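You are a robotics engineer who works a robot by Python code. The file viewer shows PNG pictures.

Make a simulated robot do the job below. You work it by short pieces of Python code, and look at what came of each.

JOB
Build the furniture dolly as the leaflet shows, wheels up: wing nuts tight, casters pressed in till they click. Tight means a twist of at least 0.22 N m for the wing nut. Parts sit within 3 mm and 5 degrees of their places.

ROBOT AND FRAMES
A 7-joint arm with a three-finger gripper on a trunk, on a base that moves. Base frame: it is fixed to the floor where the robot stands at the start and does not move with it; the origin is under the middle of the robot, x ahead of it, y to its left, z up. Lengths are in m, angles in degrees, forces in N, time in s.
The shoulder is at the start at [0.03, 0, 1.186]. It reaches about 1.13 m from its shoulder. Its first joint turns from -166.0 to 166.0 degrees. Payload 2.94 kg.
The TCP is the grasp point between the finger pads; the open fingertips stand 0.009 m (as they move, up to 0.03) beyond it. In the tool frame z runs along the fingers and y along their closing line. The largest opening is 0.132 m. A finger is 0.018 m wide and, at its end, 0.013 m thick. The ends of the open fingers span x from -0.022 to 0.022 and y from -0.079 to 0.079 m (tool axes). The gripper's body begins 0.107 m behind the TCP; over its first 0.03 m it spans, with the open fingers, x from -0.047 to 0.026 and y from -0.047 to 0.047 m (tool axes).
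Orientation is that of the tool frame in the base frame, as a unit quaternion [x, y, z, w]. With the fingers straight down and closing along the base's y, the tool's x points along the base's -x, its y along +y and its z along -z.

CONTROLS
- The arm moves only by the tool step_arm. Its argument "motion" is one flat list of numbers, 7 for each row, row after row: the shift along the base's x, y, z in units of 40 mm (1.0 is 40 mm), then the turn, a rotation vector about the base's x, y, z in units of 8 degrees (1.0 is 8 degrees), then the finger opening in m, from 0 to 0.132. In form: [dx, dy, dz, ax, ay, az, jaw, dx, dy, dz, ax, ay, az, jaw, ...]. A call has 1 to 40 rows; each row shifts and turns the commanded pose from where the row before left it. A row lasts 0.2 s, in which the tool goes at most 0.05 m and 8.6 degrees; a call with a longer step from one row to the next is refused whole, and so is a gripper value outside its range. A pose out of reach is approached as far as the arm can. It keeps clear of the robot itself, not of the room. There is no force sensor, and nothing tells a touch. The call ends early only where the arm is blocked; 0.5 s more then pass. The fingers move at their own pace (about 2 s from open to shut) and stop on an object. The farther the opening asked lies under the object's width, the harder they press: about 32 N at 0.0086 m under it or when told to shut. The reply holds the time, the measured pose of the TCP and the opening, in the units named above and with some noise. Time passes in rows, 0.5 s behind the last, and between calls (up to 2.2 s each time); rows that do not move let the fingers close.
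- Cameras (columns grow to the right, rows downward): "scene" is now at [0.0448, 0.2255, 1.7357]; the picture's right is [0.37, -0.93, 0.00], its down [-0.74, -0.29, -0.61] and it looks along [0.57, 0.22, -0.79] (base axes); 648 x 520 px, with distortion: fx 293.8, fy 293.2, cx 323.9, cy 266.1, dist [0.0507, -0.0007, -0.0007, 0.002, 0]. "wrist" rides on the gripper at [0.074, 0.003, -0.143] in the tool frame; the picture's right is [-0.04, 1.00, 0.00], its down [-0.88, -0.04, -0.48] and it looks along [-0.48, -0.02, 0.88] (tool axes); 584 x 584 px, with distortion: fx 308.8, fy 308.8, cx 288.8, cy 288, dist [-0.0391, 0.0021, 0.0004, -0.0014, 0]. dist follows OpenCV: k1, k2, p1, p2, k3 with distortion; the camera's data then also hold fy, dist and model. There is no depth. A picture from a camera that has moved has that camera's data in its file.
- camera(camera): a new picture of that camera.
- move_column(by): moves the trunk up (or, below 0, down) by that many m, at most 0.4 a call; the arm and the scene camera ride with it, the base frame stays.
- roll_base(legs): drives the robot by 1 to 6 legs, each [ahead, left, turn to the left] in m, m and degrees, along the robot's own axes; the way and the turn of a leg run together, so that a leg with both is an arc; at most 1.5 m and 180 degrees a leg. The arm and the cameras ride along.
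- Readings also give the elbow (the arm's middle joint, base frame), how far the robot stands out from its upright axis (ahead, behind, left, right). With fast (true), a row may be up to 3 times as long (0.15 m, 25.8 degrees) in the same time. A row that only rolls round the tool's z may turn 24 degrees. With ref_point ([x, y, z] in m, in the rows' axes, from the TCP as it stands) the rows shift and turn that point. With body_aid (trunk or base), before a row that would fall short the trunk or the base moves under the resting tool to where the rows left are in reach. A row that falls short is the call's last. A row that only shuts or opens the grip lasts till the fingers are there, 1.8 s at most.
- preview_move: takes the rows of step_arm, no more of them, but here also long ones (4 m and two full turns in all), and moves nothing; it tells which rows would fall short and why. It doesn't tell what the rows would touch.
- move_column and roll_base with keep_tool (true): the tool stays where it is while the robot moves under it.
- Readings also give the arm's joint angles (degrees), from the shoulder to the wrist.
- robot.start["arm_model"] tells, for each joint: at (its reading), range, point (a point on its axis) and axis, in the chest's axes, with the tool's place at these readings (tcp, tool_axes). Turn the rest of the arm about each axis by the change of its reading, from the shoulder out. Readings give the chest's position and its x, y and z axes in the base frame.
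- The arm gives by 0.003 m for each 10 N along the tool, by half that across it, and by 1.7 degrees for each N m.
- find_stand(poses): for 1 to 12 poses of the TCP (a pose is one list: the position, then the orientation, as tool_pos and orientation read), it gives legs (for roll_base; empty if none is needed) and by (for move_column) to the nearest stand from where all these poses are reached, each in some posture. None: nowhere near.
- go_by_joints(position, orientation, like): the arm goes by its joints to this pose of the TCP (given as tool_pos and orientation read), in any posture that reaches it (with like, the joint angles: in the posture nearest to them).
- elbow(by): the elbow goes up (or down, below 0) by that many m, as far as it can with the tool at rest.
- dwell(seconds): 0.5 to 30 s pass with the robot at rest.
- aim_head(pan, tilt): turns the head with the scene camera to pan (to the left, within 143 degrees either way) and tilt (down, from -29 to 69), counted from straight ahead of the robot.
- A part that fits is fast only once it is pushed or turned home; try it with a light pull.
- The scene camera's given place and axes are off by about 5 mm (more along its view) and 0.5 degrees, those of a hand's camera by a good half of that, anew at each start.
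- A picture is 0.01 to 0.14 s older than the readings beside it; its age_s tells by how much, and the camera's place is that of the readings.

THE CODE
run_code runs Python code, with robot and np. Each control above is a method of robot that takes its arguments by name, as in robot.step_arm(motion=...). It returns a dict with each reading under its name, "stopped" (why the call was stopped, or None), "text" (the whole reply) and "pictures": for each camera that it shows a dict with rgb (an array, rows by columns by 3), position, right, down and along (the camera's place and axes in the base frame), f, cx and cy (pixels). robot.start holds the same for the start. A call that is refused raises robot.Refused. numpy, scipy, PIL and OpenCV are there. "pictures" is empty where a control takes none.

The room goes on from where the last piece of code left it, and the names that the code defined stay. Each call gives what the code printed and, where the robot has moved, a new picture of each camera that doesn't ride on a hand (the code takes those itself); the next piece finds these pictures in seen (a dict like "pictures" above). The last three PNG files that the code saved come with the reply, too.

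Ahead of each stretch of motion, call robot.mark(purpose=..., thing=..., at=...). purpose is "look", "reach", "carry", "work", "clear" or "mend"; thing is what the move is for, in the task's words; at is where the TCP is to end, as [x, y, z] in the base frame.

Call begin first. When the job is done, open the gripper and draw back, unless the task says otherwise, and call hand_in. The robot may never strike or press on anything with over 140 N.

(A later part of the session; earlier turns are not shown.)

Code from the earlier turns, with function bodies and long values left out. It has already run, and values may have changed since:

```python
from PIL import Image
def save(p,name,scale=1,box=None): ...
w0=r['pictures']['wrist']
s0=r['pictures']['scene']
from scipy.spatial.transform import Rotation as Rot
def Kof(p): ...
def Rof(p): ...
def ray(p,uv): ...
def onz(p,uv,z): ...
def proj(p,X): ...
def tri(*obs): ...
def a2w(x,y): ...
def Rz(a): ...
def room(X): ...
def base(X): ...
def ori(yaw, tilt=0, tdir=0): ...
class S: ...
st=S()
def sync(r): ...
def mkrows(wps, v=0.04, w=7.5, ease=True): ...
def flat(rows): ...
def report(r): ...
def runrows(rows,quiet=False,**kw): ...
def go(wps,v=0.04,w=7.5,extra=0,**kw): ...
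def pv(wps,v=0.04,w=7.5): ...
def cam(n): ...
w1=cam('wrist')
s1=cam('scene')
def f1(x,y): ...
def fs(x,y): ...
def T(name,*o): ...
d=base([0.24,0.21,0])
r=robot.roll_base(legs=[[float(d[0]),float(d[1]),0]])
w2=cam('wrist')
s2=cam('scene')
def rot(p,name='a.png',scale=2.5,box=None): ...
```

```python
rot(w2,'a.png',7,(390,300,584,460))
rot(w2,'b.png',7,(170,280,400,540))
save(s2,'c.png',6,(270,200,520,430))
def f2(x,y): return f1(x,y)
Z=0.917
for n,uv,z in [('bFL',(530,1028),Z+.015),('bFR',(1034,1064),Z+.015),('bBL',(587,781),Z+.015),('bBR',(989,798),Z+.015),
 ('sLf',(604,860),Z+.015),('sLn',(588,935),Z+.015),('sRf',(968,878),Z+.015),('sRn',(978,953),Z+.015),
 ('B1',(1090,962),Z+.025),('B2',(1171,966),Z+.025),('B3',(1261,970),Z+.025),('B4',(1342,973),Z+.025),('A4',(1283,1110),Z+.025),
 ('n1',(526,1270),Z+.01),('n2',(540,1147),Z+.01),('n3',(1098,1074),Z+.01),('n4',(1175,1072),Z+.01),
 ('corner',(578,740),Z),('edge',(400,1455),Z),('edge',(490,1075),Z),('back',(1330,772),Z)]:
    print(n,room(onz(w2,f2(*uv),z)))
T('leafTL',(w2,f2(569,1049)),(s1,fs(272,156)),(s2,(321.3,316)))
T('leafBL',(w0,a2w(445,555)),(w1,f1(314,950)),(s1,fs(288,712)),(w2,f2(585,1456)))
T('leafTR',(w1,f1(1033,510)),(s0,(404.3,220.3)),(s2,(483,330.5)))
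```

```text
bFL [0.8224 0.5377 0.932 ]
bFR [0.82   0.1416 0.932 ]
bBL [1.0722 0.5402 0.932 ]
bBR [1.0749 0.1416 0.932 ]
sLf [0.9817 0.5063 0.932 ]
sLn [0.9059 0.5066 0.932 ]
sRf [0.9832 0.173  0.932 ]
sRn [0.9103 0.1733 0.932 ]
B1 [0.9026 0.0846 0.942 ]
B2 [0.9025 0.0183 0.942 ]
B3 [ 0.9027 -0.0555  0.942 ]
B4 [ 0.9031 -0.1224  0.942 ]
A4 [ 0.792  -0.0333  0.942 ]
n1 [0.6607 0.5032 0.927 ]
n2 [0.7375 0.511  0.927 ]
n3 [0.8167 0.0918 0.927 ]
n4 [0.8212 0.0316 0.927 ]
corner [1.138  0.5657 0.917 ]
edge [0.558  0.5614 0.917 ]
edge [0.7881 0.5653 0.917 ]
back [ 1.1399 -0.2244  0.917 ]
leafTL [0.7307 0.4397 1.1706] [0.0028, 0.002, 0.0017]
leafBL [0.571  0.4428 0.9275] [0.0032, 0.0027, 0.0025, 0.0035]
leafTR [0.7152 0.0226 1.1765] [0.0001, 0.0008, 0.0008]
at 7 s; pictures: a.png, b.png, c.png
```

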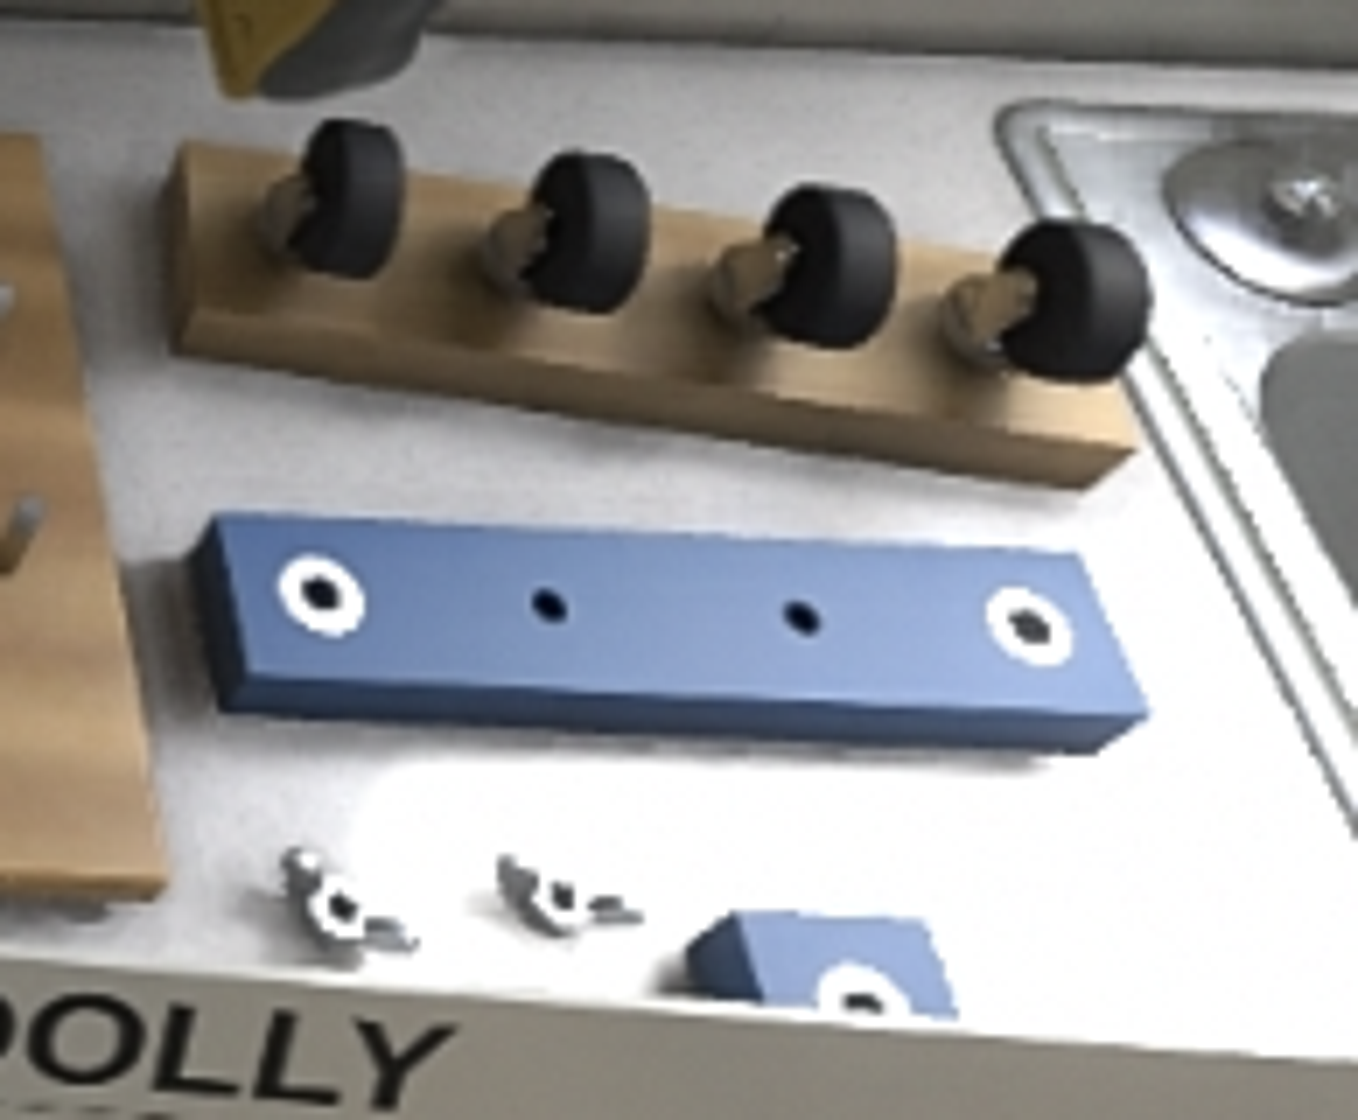

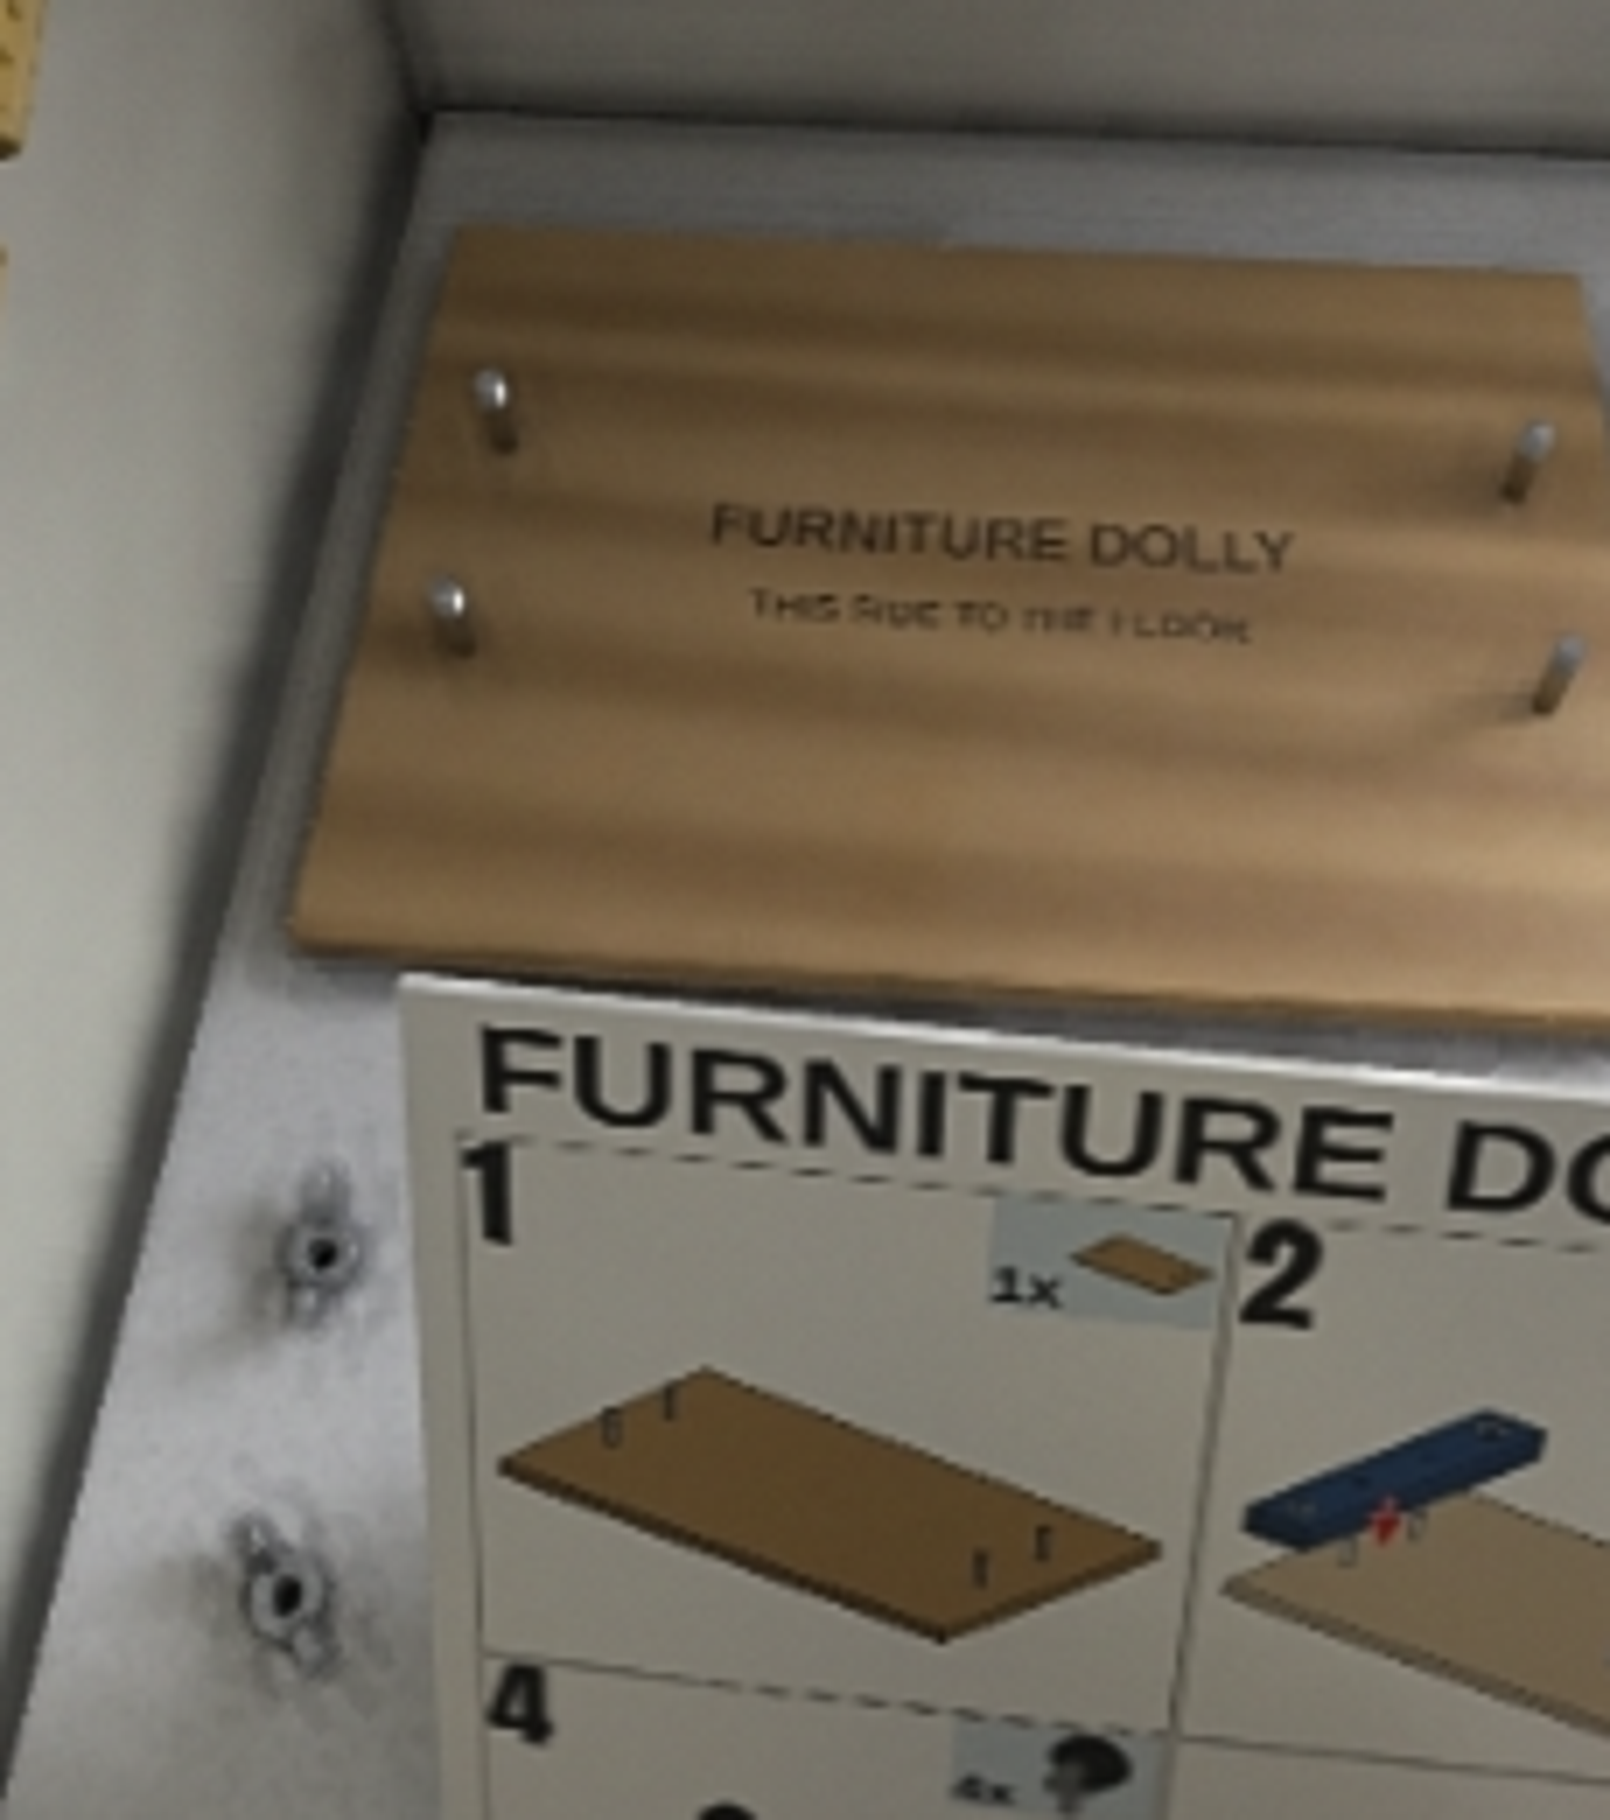

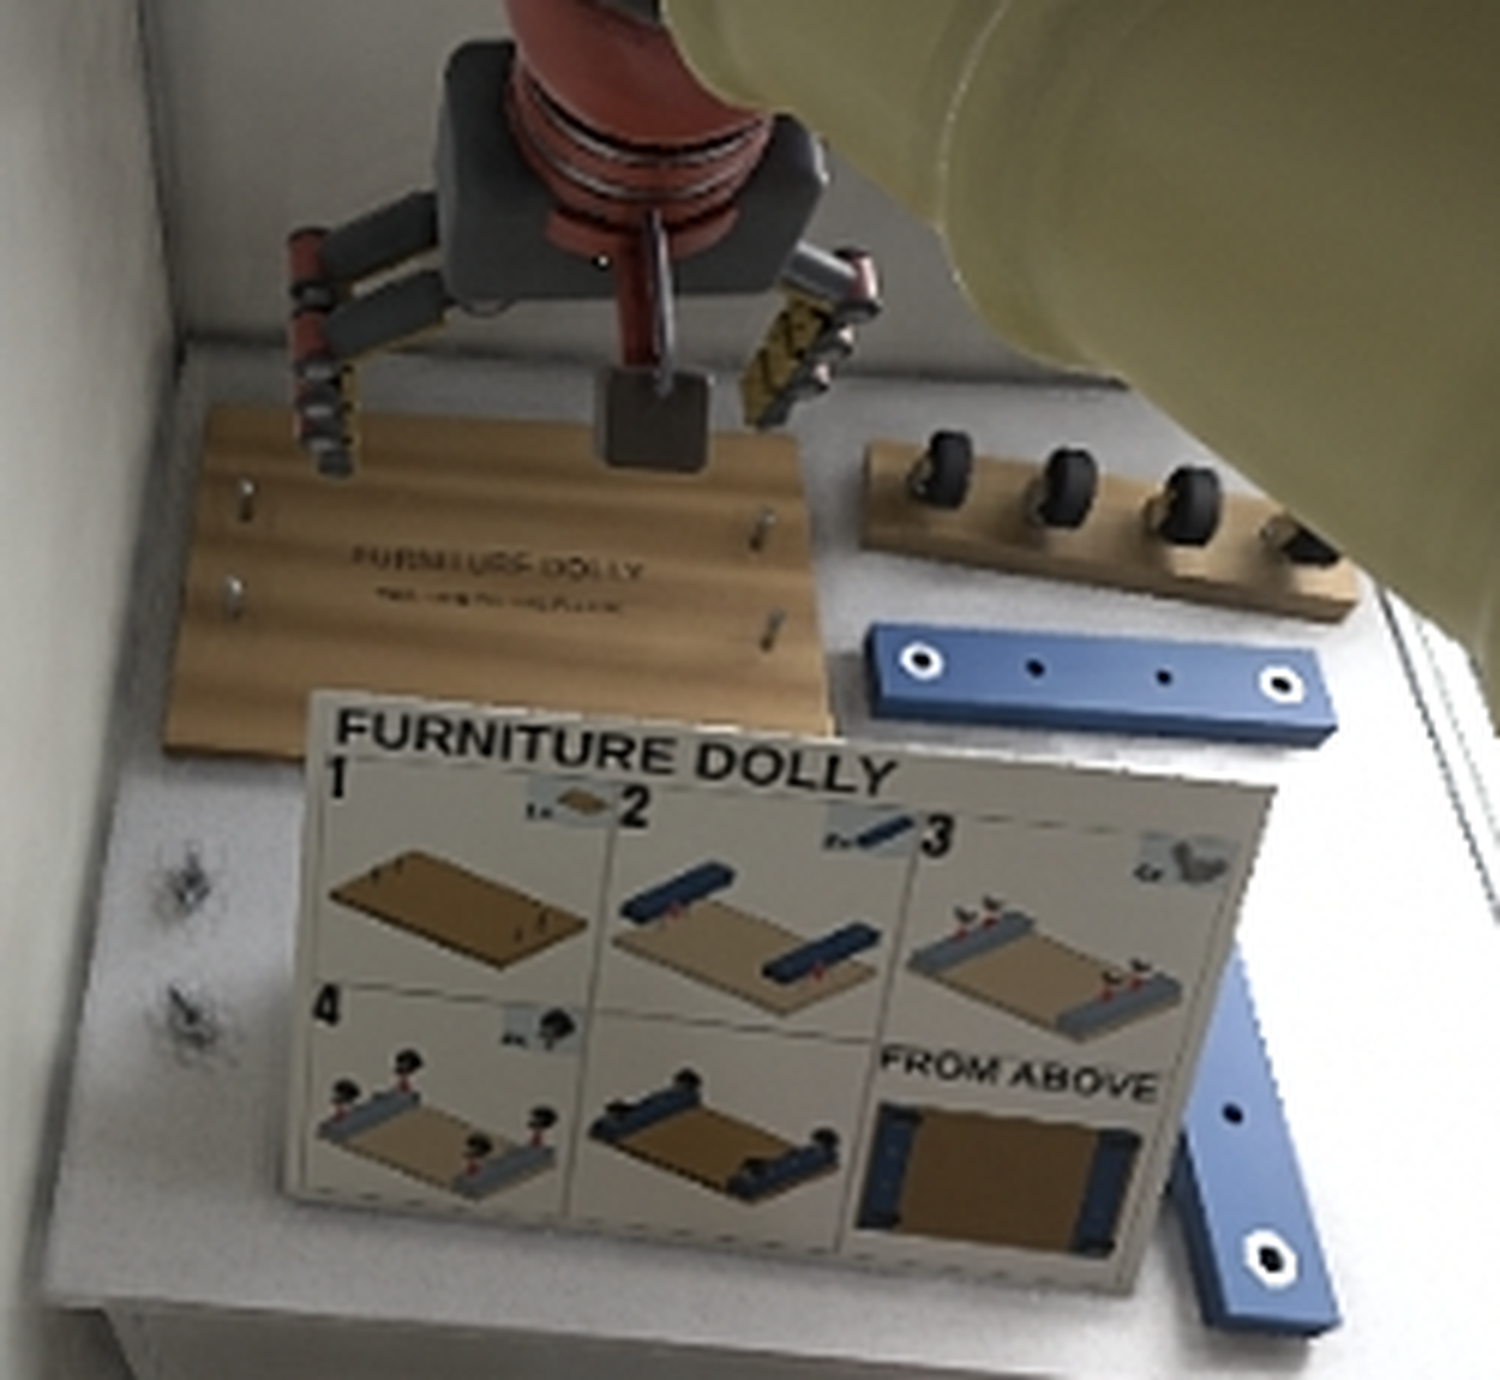

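```python
for i in range(5):
    r=robot.camera(camera='wrist'); p=r['pictures']['wrist']
    print(r.get('clock'),r.get('tool_pos'),r.get('orientation'),r.get('joint angles'),p['position'],p['along'])
print(r['text'])
AM=robot.start['arm_model']
def fk(q,r):
    C=np.array(r['chest axes']).T; c0=np.array(r['chest position'])
    R=np.eye(3);t=np.zeros(3);pts=[];axs=[]
    for i in range(7):
        p=np.array(AM['point'][i]);a=np.array(AM['axis'][i])
        pts.append(c0+C@(R@p+t));axs.append(C@R@a)
        Ri=Rot.from_rotvec(a*np.radians(q[i]-AM['at'][i])).as_matrix()
        t=t+R@(p-Ri@p);R=R@Ri
    return np.array(pts),np.array(axs),c0+C@(R@np.array(AM['tcp'])+t),C@R@np.array(AM['tool_axes']).T
pts,axs,tcp,Rt=fk(st.r['joint angles'],st.r); print(pts,tcp,st.p)
from PIL import ImageDraw
def overlay(p,name,box,scale,lines=(),points=(),flip=False):
    im=Image.fromarray(p['rgb']).crop(box); im=im.resize((im.width*scale,im.height*scale),Image.BICUBIC); d=ImageDraw.Draw(im)
    f=lambda X:[tuple((uv+0.5-np.array(box[:2]))*scale) for uv in proj(p,X)]
    for L,c in lines: d.line(f(L),fill=c,width=1)
    for X,c in points:
        for x,y in f(X): d.line([x-4,y,x+4,y],fill=c);d.line([x,y-4,x,y+4],fill=c)
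    (im.rotate(180) if flip else im).save(name)
def tl(X): return st.p+st.R.apply(np.array(X,float))
def circ(c,a,r,n=40):
    a=np.array(a,float)/np.linalg.norm(a); e=np.cross(a,[0.3,0.5,0.1]);e/=np.linalg.norm(e);g=np.cross(a,e)
    t=np.linspace(0,2*np.pi,n+1)[:,None]; return np.array(c)+r*(np.cos(t)*e+np.sin(t)*g)
L=[]
for z in (-0.107,-0.137,-0.17):
    L.append((tl([[-.047,-.047,z],[.026,-.047,z],[.026,.047,z],[-.047,.047,z],[-.047,-.047,z]]),'lime'))
zt=st.R.apply([0,0,1])
for z in (-0.2,-0.23): L.append((circ(tl([0,0,z]),zt,0.035),'cyan'))
L.append((circ(pts[5],pts[5]-s2['position'],0.04),'red'))
for f in (0.15,0.3,0.5): 
    c=pts[5]+(pts[3]-pts[5])*f; L.append((circ(c,pts[5]-pts[3],0.04),'red'))
overlay(s2,'a.png',(300,110,540,300),6,L,[(tl([[0,0,0],[0,.079,.009],[0,-.079,.009],[.074,.003,-.143]]),'yellow')])
```

```text
None None None None [0.478  0.5164 1.5452] [ 0.6018  0.2506 -0.7583]
None None None None [0.478  0.5164 1.5452] [ 0.6018  0.2506 -0.7583]
None None None None [0.478  0.5164 1.5452] [ 0.6018  0.2506 -0.7583]
None None None None [0.478  0.5164 1.5452] [ 0.6018  0.2506 -0.7583]
None None None None [0.478  0.5164 1.5452] [ 0.6018  0.2506 -0.7583]
taken
[[0.1949 0.2677 1.1577]
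 [0.1948 0.2672 1.3357]
 [0.1547 0.2347 1.5532]
 [0.201  0.2711 1.7729]
 [0.3093 0.3575 1.7717]
 [0.5179 0.5242 1.6851]
 [0.5315 0.5307 1.6167]] [0.5699 0.5493 1.4234] [0.5732 0.5538 1.4199]
at 7 s; pictures: a.png
```

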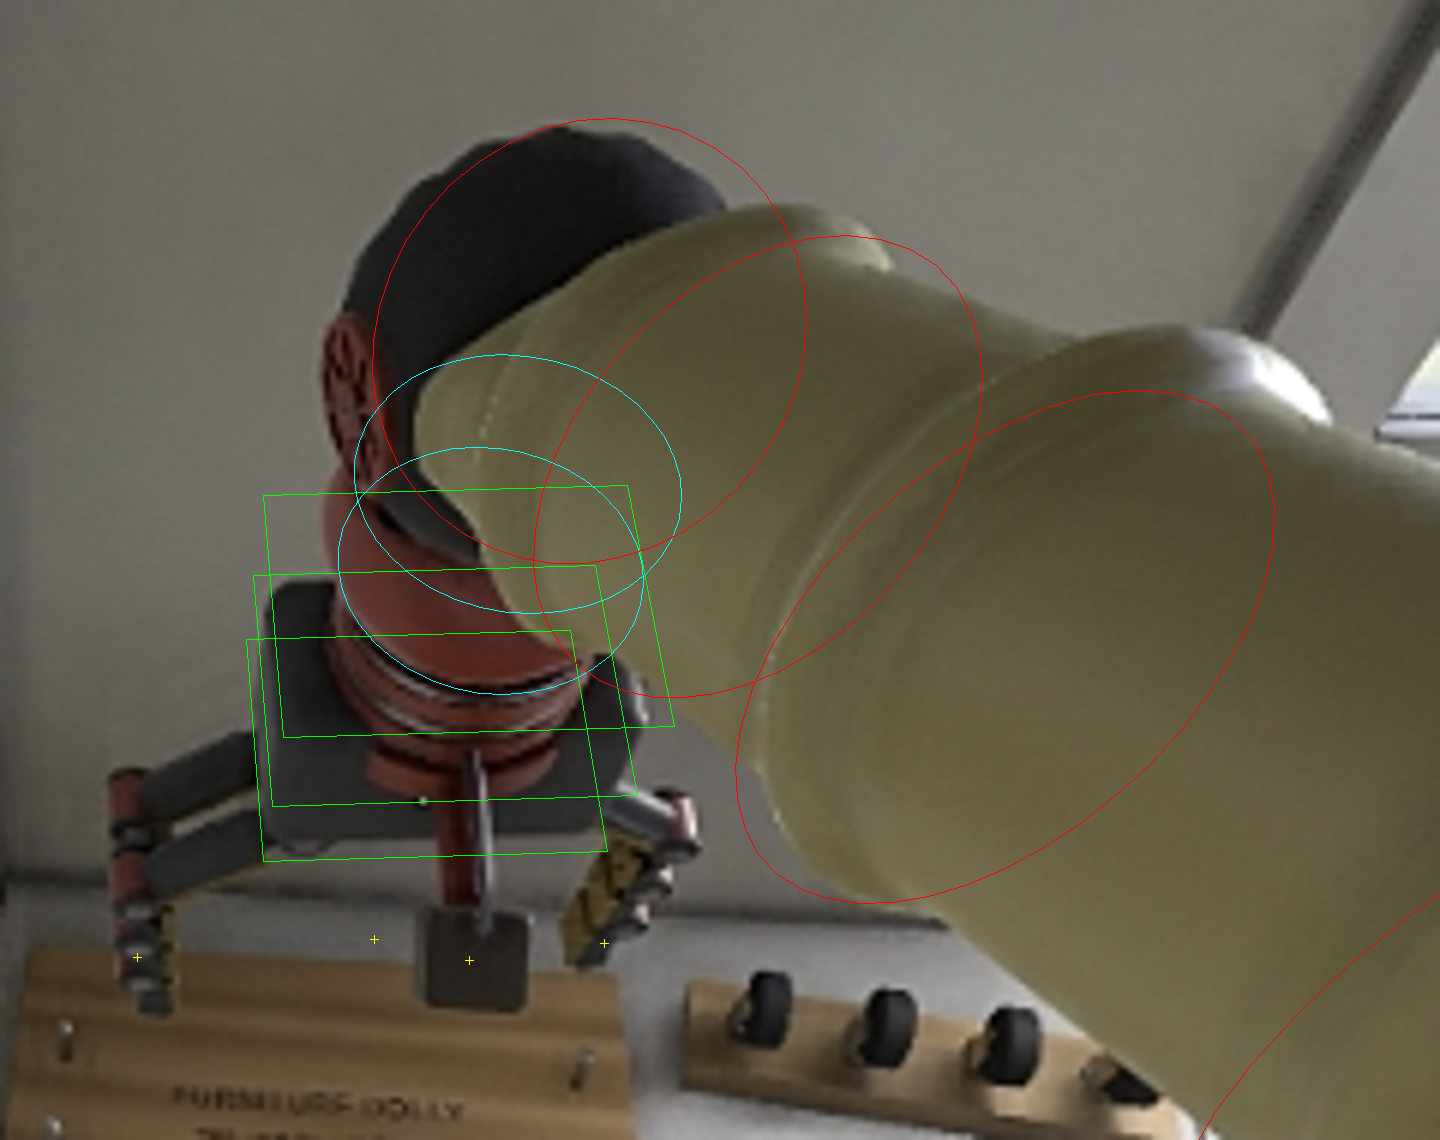

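```python
def smooth(wps,rad=0.06,n=6):
    # round the corners of a waypoint path (pos,Rot,jaw[,v])
    P=[(st.p,st.R,st.j)]+[(np.array(w[0],float),)+tuple(w[1:]) for w in wps]; out=[]
    sl=lambda A,B,f: Rot.from_rotvec((B*A.inv()).as_rotvec()*f)*A
    for i in range(1,len(P)-1):
        a,b,c=P[i-1],P[i],P[i+1]
        la=np.linalg.norm(b[0]-a[0]); lc=np.linalg.norm(c[0]-b[0])
        if la<1e-4 or lc<1e-4: out.append(b); continue
        r_=rad[i-1] if hasattr(rad,'__len__') else rad
        if r_<=0: out.append(b); continue
        fa=min(0.5,r_/la); fc=min(0.5,r_/lc)
        p0=b[0]+(a[0]-b[0])*fa; p2=b[0]+(c[0]-b[0])*fc; Ra=sl(b[1],a[1],fa); Rc=sl(b[1],c[1],fc)
        for k in range(n+1):
            t=k/n; src=b if t<=0.5 else c
            out.append(((1-t)**2*p0+2*t*(1-t)*b[0]+t*t*p2, sl(sl(Ra,b[1],t),sl(b[1],Rc,t),t))+tuple(src[2:]))
    out.append(P[-1]); return out
def mark(purpose,thing,at): robot.mark(purpose=purpose,thing=thing,at=[round(float(x),4) for x in at])
PICS={'w0':w0,'w1':w1,'w2':w2,'s0':s0,'s1':s1,'s2':s2}
def shot(name,n='wrist',k=4):
    ps=[cam(n) for _ in range(k)]; p=dict(ps[-1])
    p['rgb']=np.round(np.mean([x['rgb'].astype(float) for x in ps],0)).astype(np.uint8)
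    p['cmd']=(st.p.copy(),st.R); p['meas']=(np.array(st.r['tool_pos']),Rot.from_quat(st.r['orientation'])); p['open']=st.r['opening']
    PICS[name]=p; return p
wps=smooth([(base([0.88,0.12,1.28]),ori(55),0.078),(base([0.903,-0.019,1.055]),ori(90),0.078)],0.12)
pv(wps)
mark('reach','rail',base([0.903,-0.019,0.955]))
r=go(wps); print(r['text'])
w3=shot('w3'); s3=shot('s3','scene')
rot(w3)
```

```text
every row is in reach
t 11.3 room [ 0.9051 -0.0164  1.054 ] err mm [ 2.1  2.6 -1. ] rot err [-0.18 -0.14 -0.03] open 0.078 q [1.2, 34.9, 26.1, 74.1, -0.1, 44.3, -108.6] stop None
clock: 11.3
tool_pos: [0.8677, 0.258, 1.054]
orientation: [0.807, -0.591, 0.002, 0.0]
opening: 0.078
joint angles: [1.2, 34.9, 26.1, 74.1, -0.1, 44.3, -108.6]
elbow: [0.5422, 0.2611, 1.5901]
joints allow a turn about the tool's z of: [280.0, -60.0]
trunk travel left (down, up): [-0.399, 0.141]
robot x, y, heading: [0.1624, 0.2708, -0.0]
stands out: [0.763, 0.27, 0.303, 0.27]
chest position: [0.1726, 0.2732, 1.3355]
chest axes: [[1.0, -0.0001, -0.0058], [0.0001, 1.0, -0.0009], [0.0058, 0.0009, 1.0]]
head pan, tilt: [21.6, 52.2]
at 11 s; pictures: scene, a.png
```

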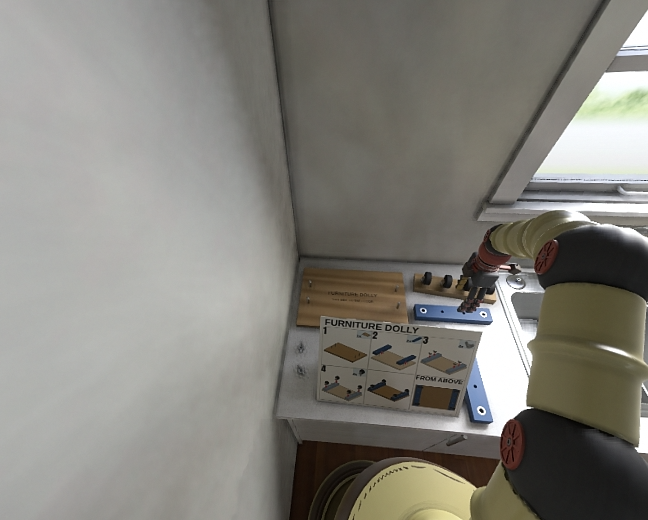

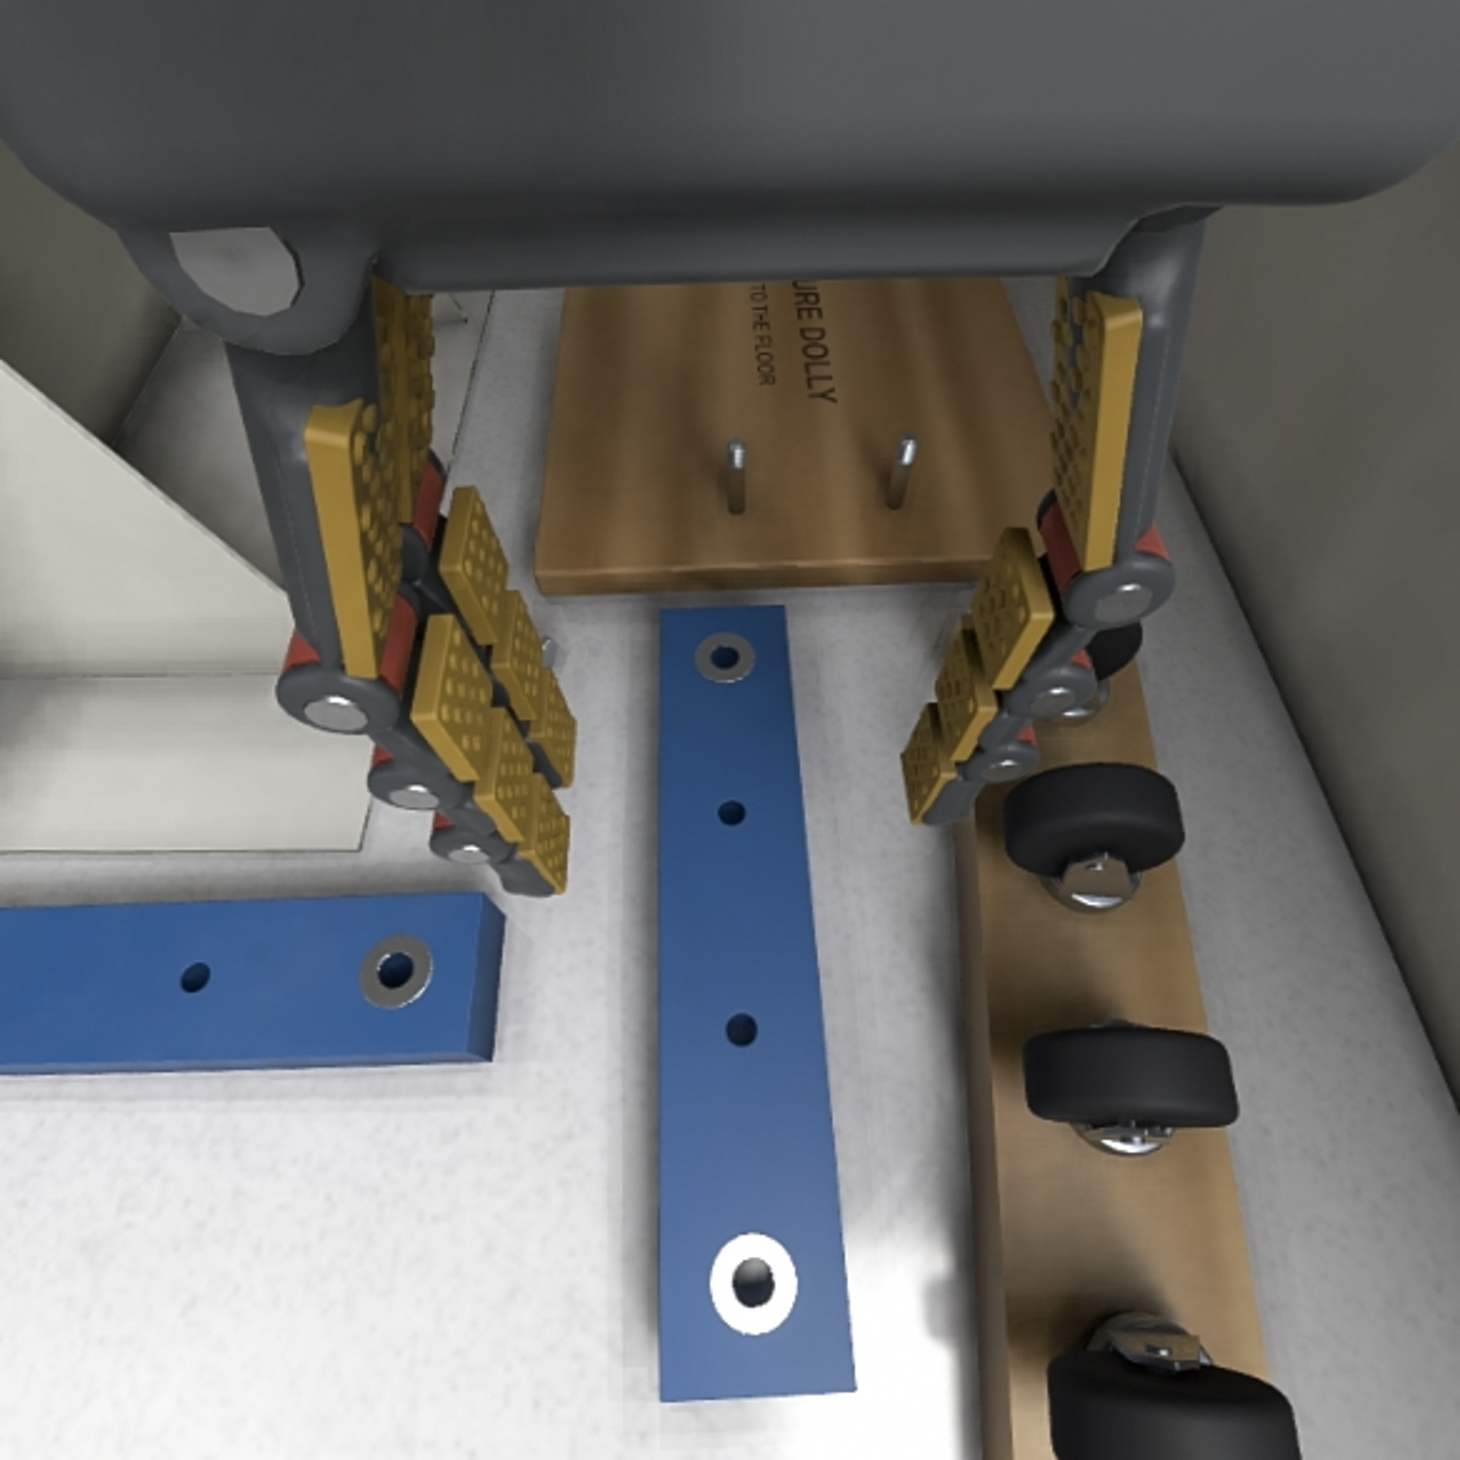

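```python
from scipy.optimize import least_squares
OBS=[]  # (pic,point,uv,sigma)
def ob(pic,pt,uv,s=0.5): 
    global OBS
    OBS=[o for o in OBS if not(o[0]==pic and o[1]==pt)]+[(pic,pt,np.array(uv,float),s)]
def fc(x,y,box,sc): return (584-(box[0]+x/sc)-0.5,584-(box[1]+y/sc)-0.5)   # flipped crop -> pixel
def fn(x,y,box,sc): return (box[0]+x/sc-0.5,box[1]+y/sc-0.5)
for n,uv in dict(B1=(725,657),B2=(731.5,812.5),B3=(741,1030),B4=(753.5,1283),A4=(396,971),A3=(195,977),bFR=(536,573),sRn=(737,508),sRf=(896,503),tRn=(737,443),tRf=(909,438),
   Bc1=(660,610),Bc2=(784,605),Bc3=(857,1390),Bc4=(660,1401),Ac1=(482,892),Ac2=(468,1053)).items(): ob('w3',n,f1(*uv),0.5 if n[0] in 'AB' else 1)
bx=(390,300)
for n,uv in dict(B1=(321,594),B2=(549,605),B3=(801,617),B4=(1030,626),A4=(862,1006),bFR=(166,878),Bc1=(245,676),Bc2=(217,514),Bc3=(1079,554),Bc4=(1152,714),Ac1=(738,912),Ac2=(925,919)).items(): ob('w2',n,fc(*uv,bx,7),0.4)
bx=(170,280)
for n,uv in dict(sRn=(1543,705),sRf=(1513,494),tRn=(1570,645),tRf=(1538,432),sLn=(460,648),sLf=(505,442),tLn=(446,590),tLf=(488,382),bFL=(292,930),bBL=(458,226),bBR=(1580,274),n1=(287,1593),n2=(323,1252)).items(): ob('w2',n,fc(*uv,bx,7),0.6)
for n,uv in dict(A1=(1056,971),A2=(1037,877),A3=(1019,788),A4=(1008,720),B4=(1087,630),Ac2=(1032,698),lBL=(314,950),lBR=(953,1008),lTR=(1033,510),cFL=(120,1012)).items(): ob('w1',n,f1(*uv),0.6)
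for n,uv in dict(A1=(1247,291),A2=(1183,220),lBL=(445,555),lBR=(1160,368),bFL=(208,277),n1=(311,463),n2=(274,370)).items(): ob('w0',n,a2w(*uv),0.8)
bx=(270,200)
for n,uv in dict(B1=(921,660),B2=(1035,667),B3=(1164,677),B4=(1281,684),A1=(1271,1259),A2=(1233,1113),bFL=(164,746),bBL=(210,406),bBR=(797,436),lTR=(1277,786),lTL=(310,689),lBL=(283,1197),lBR=(1130,1296),cFL=(47,1297)).items(): ob('s2',n,fn(*uv,bx,6),0.5)
for n,uv in dict(A1=(1201,733),A2=(1187,624),A3=(1172,515),B3=(1183,290),lBL=(288,712),lBR=(1076,776),lTL=(272,156),cFL=(52,785),bFL=(220,350),bBL=(301,79)).items(): ob('s1',n,fs(*uv),0.5)
ob('w2','lTL',f1(569,1049),0.6)
CAL={'w':np.zeros(6),'s':np.zeros(6)}; DP={}; PT={}
def adj(p,c,d=None):
    q=dict(p); Rm=Rof(p).T; pos=np.array(p['position'])+Rm@c[:3]; Rm=Rm@Rot.from_rotvec(c[3:]).as_matrix()
    if d is not None: pos=pos+d[:3]; Rm=Rot.from_rotvec(d[3:]).as_matrix()@Rm
    q['position']=pos;q['right'],q['down'],q['along']=Rm.T; return q
def C(name): return adj(PICS[name],CAL[name[0]],DP.get(name))
CONS=[]
def ba(verbose=True):
    pics=sorted({o[0] for o in OBS}); pts=sorted({o[1] for o in OBS})
    for n in pts:
        if n not in PT:
            os_=[(C(o[0]),o[2]) for o in OBS if o[1]==n]
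            PT[n]=tri(*os_)[0] if len(os_)>1 else onz(*os_[0],0.94)
    x0=np.r_[CAL['w'],CAL['s'],np.concatenate([DP.get(p,np.zeros(6)) for p in pics]),np.concatenate([PT[n] for n in pts])]
    ip={n:i for i,n in enumerate(pts)}
    grp={p:([ip[o[1]] for o in OBS if o[0]==p],np.array([o[2] for o in OBS if o[0]==p]),np.array([o[3] for o in OBS if o[0]==p])) for p in pics}
    def un(x): return {'w':x[:6],'s':x[6:12]},x[12:12+6*len(pics)].reshape(-1,6),x[12+6*len(pics):].reshape(-1,3)
    def res(x):
        cal,dp,X=un(x); r=[]
        for i,p in enumerate(pics):
            ix,uv,s=grp[p]; r.append(((proj(adj(PICS[p],cal[p[0]],dp[i]),X[ix])-uv)/s[:,None]).ravel())
        r.append(cal['w']/([.002]*3+[.004]*3)); r.append(cal['s']/([.004]*3+[.008]*3))
        for i,p in enumerate(pics): r.append(dp[i]/(np.array([.0007]*3+[.0015]*3)*(3 if p in('w0','w1','s0','s1') else 1)))
        D={n:X[i] for n,i in ip.items()}
        for c in CONS: r.append(np.atleast_1d(c(D)))
        r.append((X[:,2]-0.95)/1.0)
        return np.concatenate(r)
    s=least_squares(res,x0,x_scale=1e-3,loss='soft_l1'); cal,dp,X=un(s.x)
    CAL.update({k:v.copy() for k,v in cal.items()}); DP.update({p:dp[i] for i,p in enumerate(pics)}); PT.update({n:X[i] for n,i in ip.items()})
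    if verbose:
        print('cost',s.cost,'n',len(s.fun)-len(x0))
        for k in CAL: print(k,CAL[k][:3]*1000,np.degrees(CAL[k][3:]))
        for p in pics: print(p,np.round(room(DP[p][:3])*1000,1),np.round(np.degrees(DP[p][3:]),2),'rms',np.round(np.sqrt(np.mean((proj(C(p),X[grp[p][0]])-grp[p][1])**2)),2))
def samez(names,s=0.0002): return lambda D:(np.array([D[n][2] for n in names])-np.mean([D[n][2] for n in names]))/s
CONS+=[samez(['A1','A2','A3','A4','B1','B2','B3','B4','Bc1','Bc2','Bc3','Bc4','Ac1','Ac2']),samez(['bFR','bFL','bBL','bBR','sRn','sRf','sLn','sLf']),samez(['tRn','tRf','tLn','tLf']),samez(['n1','n2'])]
CONS+=[lambda D:np.concatenate([(D['t'+k]-D['s'+k])[:2] for k in('Rn','Rf','Ln','Lf')])/0.0002]
ba()
for n in sorted(PT): print(n,room(PT[n]))
```

```text
cost 15.96946448062357 n 138
w [-0.3944 -0.05    0.9575] [-0.2496  0.096  -0.0263]
s [-0.3352 -0.4665 -3.4284] [ 0.1174 -0.1133  0.0213]
s1 [-0.1  0.3  0.9] [-0.02 -0.02 -0.01] rms 0.19
s2 [-0. -0. -0.] [0.01 0.   0.  ] rms 0.13
w0 [-0.8  0.6  0.4] [ 0.06 -0.    0.06] rms 0.33
w1 [0.6 1.1 0.4] [ 0.1  -0.11 -0.07] rms 0.3
w2 [ 0.1 -0.2 -0.1] [-0.01 -0.    0.  ] rms 0.26
w3 [-0.   0.  -0.1] [0.01 0.01 0.  ] rms 0.23
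A1 [ 0.5866 -0.0318  0.9428]
A2 [ 0.6531 -0.0319  0.9428]
A3 [ 0.7272 -0.0319  0.9428]
A4 [ 0.7943 -0.032   0.9428]
Ac1 [ 0.8193 -0.0065  0.9428]
Ac2 [ 0.8203 -0.0579  0.9428]
B1 [0.9056 0.0863 0.9428]
B2 [0.9056 0.0195 0.9428]
B3 [ 0.9055 -0.0543  0.9428]
B4 [ 0.9057 -0.1211  0.9428]
Bc1 [0.8796 0.1116 0.9427]
Bc2 [0.9308 0.1114 0.9428]
Bc3 [ 0.9314 -0.1465  0.9428]
Bc4 [ 0.8799 -0.1465  0.9428]
bBL [1.0764 0.5395 0.9334]
bBR [1.0784 0.1423 0.9334]
bFL [0.8211 0.5378 0.9334]
bFR [0.8236 0.1421 0.9334]
cFL [0.5271 0.5589 0.9189]
lBL [0.5788 0.4463 0.9219]
lBR [0.5698 0.0279 0.9179]
lTL [0.733  0.4415 1.1741]
lTR [0.7157 0.0248 1.1794]
n1 [0.665  0.5035 0.9207]
n2 [0.7418 0.5127 0.9207]
sLf [0.9864 0.506  0.9334]
sLn [0.9121 0.5055 0.9334]
sRf [0.9879 0.1764 0.9334]
sRn [0.9144 0.1761 0.9334]
tLf [0.9864 0.506  0.9709]
tLn [0.9121 0.5055 0.9709]
tRf [0.9879 0.1764 0.9709]
tRn [0.9144 0.1761 0.9709]
at 11 s; pictures: none, as the robot has not moved
```

```python
def camtool(name):
    p=dict(adj(PICS[name],CAL['w'])); P,R=PICS[name].get('meas',(None,None))
    return p
# wrist camera in the tool frame (mean of readings)
Rs=[];ps=[]
for p,P,q in [(w0,robot.start['tool_pos'],robot.start['orientation']),(w3,st.r['tool_pos'],st.r['orientation'])]:
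    R=Rot.from_quat(q); ps.append(R.inv().apply(np.array(p['position'])-P)); Rs.append(R.inv().as_matrix()@Rof(p).T); print(ps[-1],Rs[-1].T)
WP=[ps[-1]];WR=[Rs[-1]]
def TC():
    p=dict(w3); p['position']=np.mean(WP,0); p['right'],p['down'],p['along']=Rot.from_matrix(np.array(WR)).mean().as_matrix().T
    return adj(p,CAL['w'])
def onplane(p,uv,ax,val):
    o,d=ray(p,uv); return o+d*(val-o[ax])/d[ax]
rot(w3,'a.png',9,(170,240,290,370)); rot(w3,'b.png',9,(330,230,450,360))
```

```text
[ 0.0727  0.0029 -0.143 ] [[-0.043   0.9991 -0.0022]
 [-0.8777 -0.0388 -0.4776]
 [-0.4772 -0.0187  0.8786]]
[ 0.0728  0.0031 -0.1439] [[-0.0444  0.999   0.0012]
 [-0.879  -0.0385 -0.4751]
 [-0.4745 -0.0221  0.8799]]
at 11 s; pictures: a.png, b.png
```

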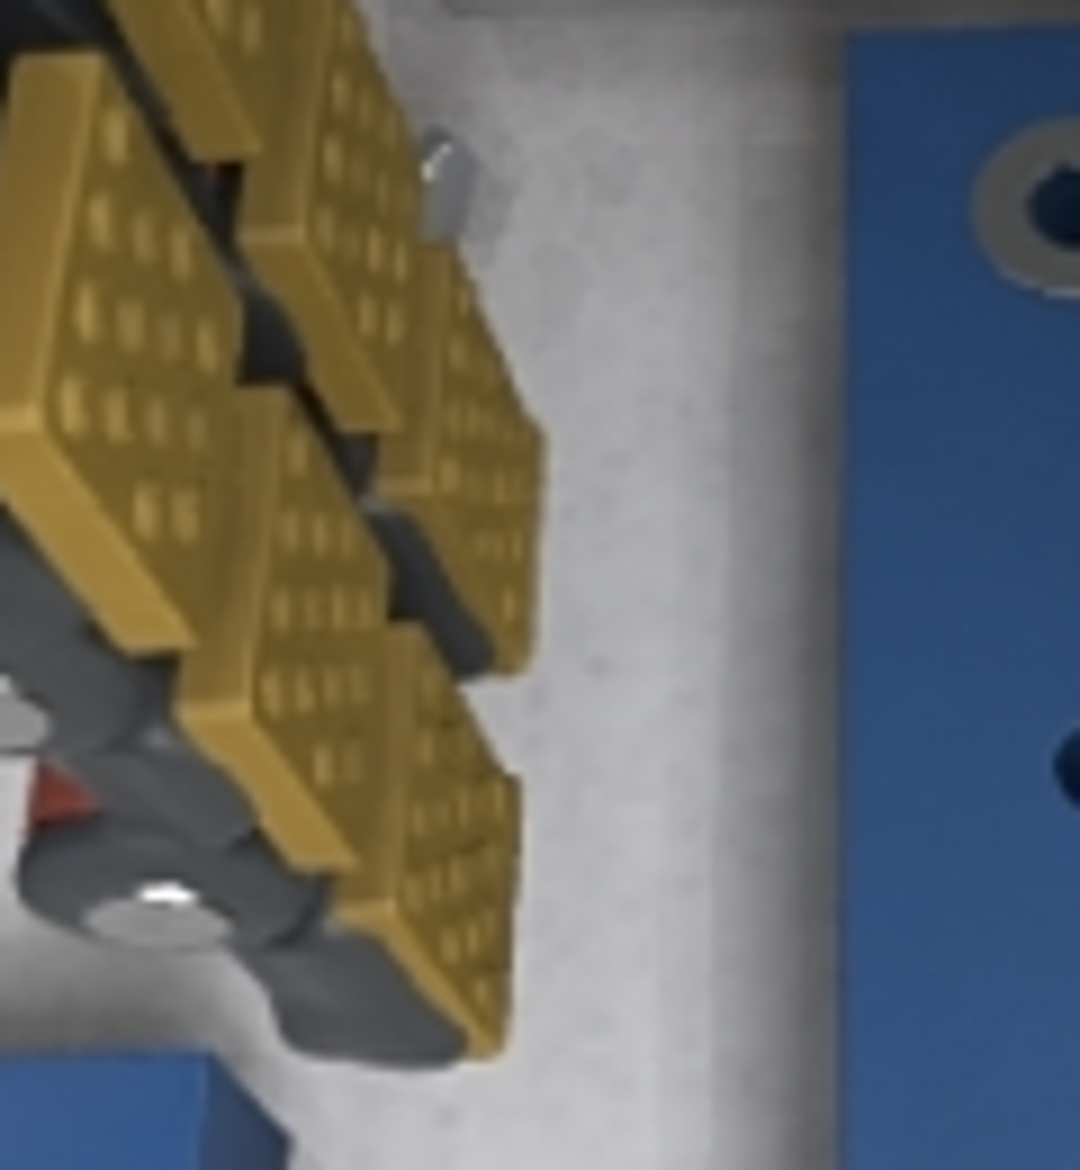

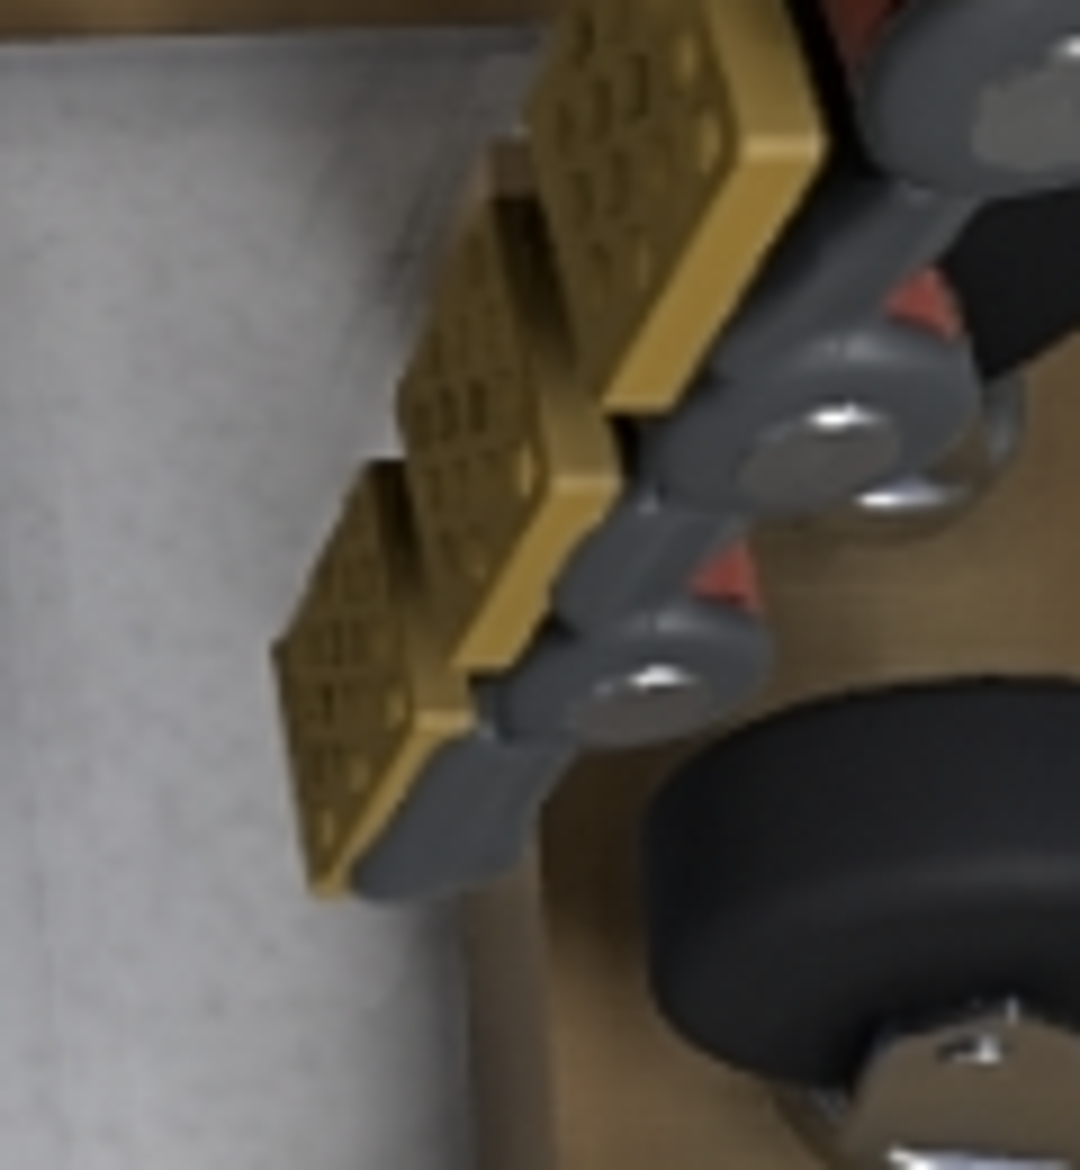

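```python
tc=TC()
bx=(170,240)
for n,uv,x in [('f1 tip +',(503,1055),.022),('f1 tip -',(522,778),.004),('f1 top +',(392,905),.022),('f2 tip +',(530,672),-.004),('f2 tip -',(546,428),-.022),('m top+',(247,707),.022),('m bot+',(356,864),.022),('p top+',(42,412),.022),('p bot+',(194,642),.022)]:
    print(n,onplane(tc,fc(*uv,bx,9),0,x))
bx=(330,230)
for n,uv,x in [('th tip +',(312,892),.009),('th tip -',(272,652),-.009),('th top +',(420,714),.009),('m top',(552,480),.009),('m bot',(455,663),.009),('p top',(742,143),.009),('p bot',(605,405),.009)]:
    print(n,onplane(tc,fc(*uv,bx,9),0,x))
print('open')
for n,uv,x in [('f1 tip+',(415,868),.022),('f1 tip-',(427,790),.004),('f2 tip+',(432,755),-.004),('f2 tip-',(443,686),-.022),('th+',(1058,783),.009),('th-',(1036,714),-.009),('kn',(30,640),.022),('kn th',(1402,503),.009)]:
    print(n,onplane(tc,f1(*uv),0,x))
for n,uv,x in [('kn',(335,713),.022),('kn out',(276,692),.02),('kn th',(1123,603),.009),('kn th out',(1175,580),.007)]:
    print(n,onplane(tc,f1(*uv),0,x))
```

```text
f1 tip + [0.022  0.0367 0.0144]
f1 tip - [0.004  0.0368 0.0155]
f1 top + [ 0.022   0.0374 -0.0107]
f2 tip + [-0.004   0.0371  0.0171]
f2 tip - [-0.022   0.0371  0.0172]
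m top+ [ 0.022   0.038  -0.0349]
m bot+ [ 0.022   0.0378 -0.0165]
p top+ [ 0.022   0.0383 -0.0599]
p bot+ [ 0.022   0.0383 -0.0414]
th tip + [ 0.009  -0.0387  0.0151]
th tip - [-0.009  -0.0394  0.0179]
th top + [ 0.009  -0.0396 -0.0096]
m top [ 0.009 -0.04  -0.034]
m bot [ 0.009  -0.04   -0.0156]
p top [ 0.009  -0.0404 -0.0589]
p bot [ 0.009  -0.0406 -0.0403]
open
f1 tip+ [ 0.022   0.0615 -0.0042]
f1 tip- [ 0.004   0.0631 -0.0006]
f2 tip+ [-0.004   0.0631 -0.0007]
f2 tip- [-0.022   0.0638  0.0006]
th+ [ 0.009  -0.0649 -0.0029]
th- [-0.009  -0.0656  0.0003]
kn [ 0.022   0.076  -0.0784]
kn th [ 0.009  -0.0788 -0.0786]
kn [ 0.022   0.0506 -0.0612]
kn out [ 0.02    0.0574 -0.0634]
kn th [ 0.009  -0.0524 -0.0609]
kn th out [ 0.007  -0.0593 -0.063 ]
at 11 s; pictures: none, as the robot has not moved
```

```python
_shot=shot
def shot(name,n='wrist',k=4):
    p=_shot(name,n,k)
    if n=='wrist':
        P,R=p['meas']; WP.append(R.inv().apply(np.array(p['position'])-P)); WR.append(R.inv().as_matrix()@Rof(p).T)
    return p
def toolpose(name):
    c=C(name); t=TC(); R=Rof(c).T@Rof(t); return np.array(c['position'])-R@t['position'],Rot.from_matrix(R)
P,R=toolpose('w3'); print(room(P),room(np.degrees((R*st.R.inv()).as_rotvec())))
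st.off=P-st.p   # true minus commanded
def cmd(X): return np.array(X)-st.off
g=(PT['B2']+PT['B3'])/2; g[2]=0.951
mark('reach','rail',g)
r=go([(cmd(g+[0,0,0.03]),ori(90),0.074),(cmd(g),ori(90),0.074,0.015)],v=0.03)
r=runrows([[0]*6+[0.038]])
w4=shot('w4'); rot(w4,scale=2)
```

```text
[ 0.905  -0.0164  1.0539] [-0.1755 -0.1284 -0.029 ]
t 13.1 room [ 0.9054 -0.0172  0.9527] err mm [1.9 2.8 0.6] rot err [-0.09 -0.07 -0.19] open 0.074 q [1.3, 43.6, 28.6, 70.0, 0.0, 37.4, -108.8] stop None
t 14.2 room [ 0.9057 -0.0178  0.953 ] err mm [2.2 2.2 0.9] rot err [-0.09 -0.07 -0.03] open 0.0515 q [1.3, 43.7, 28.5, 69.9, -0.1, 37.6, -108.8] stop None
at 14 s; pictures: scene, a.png
```

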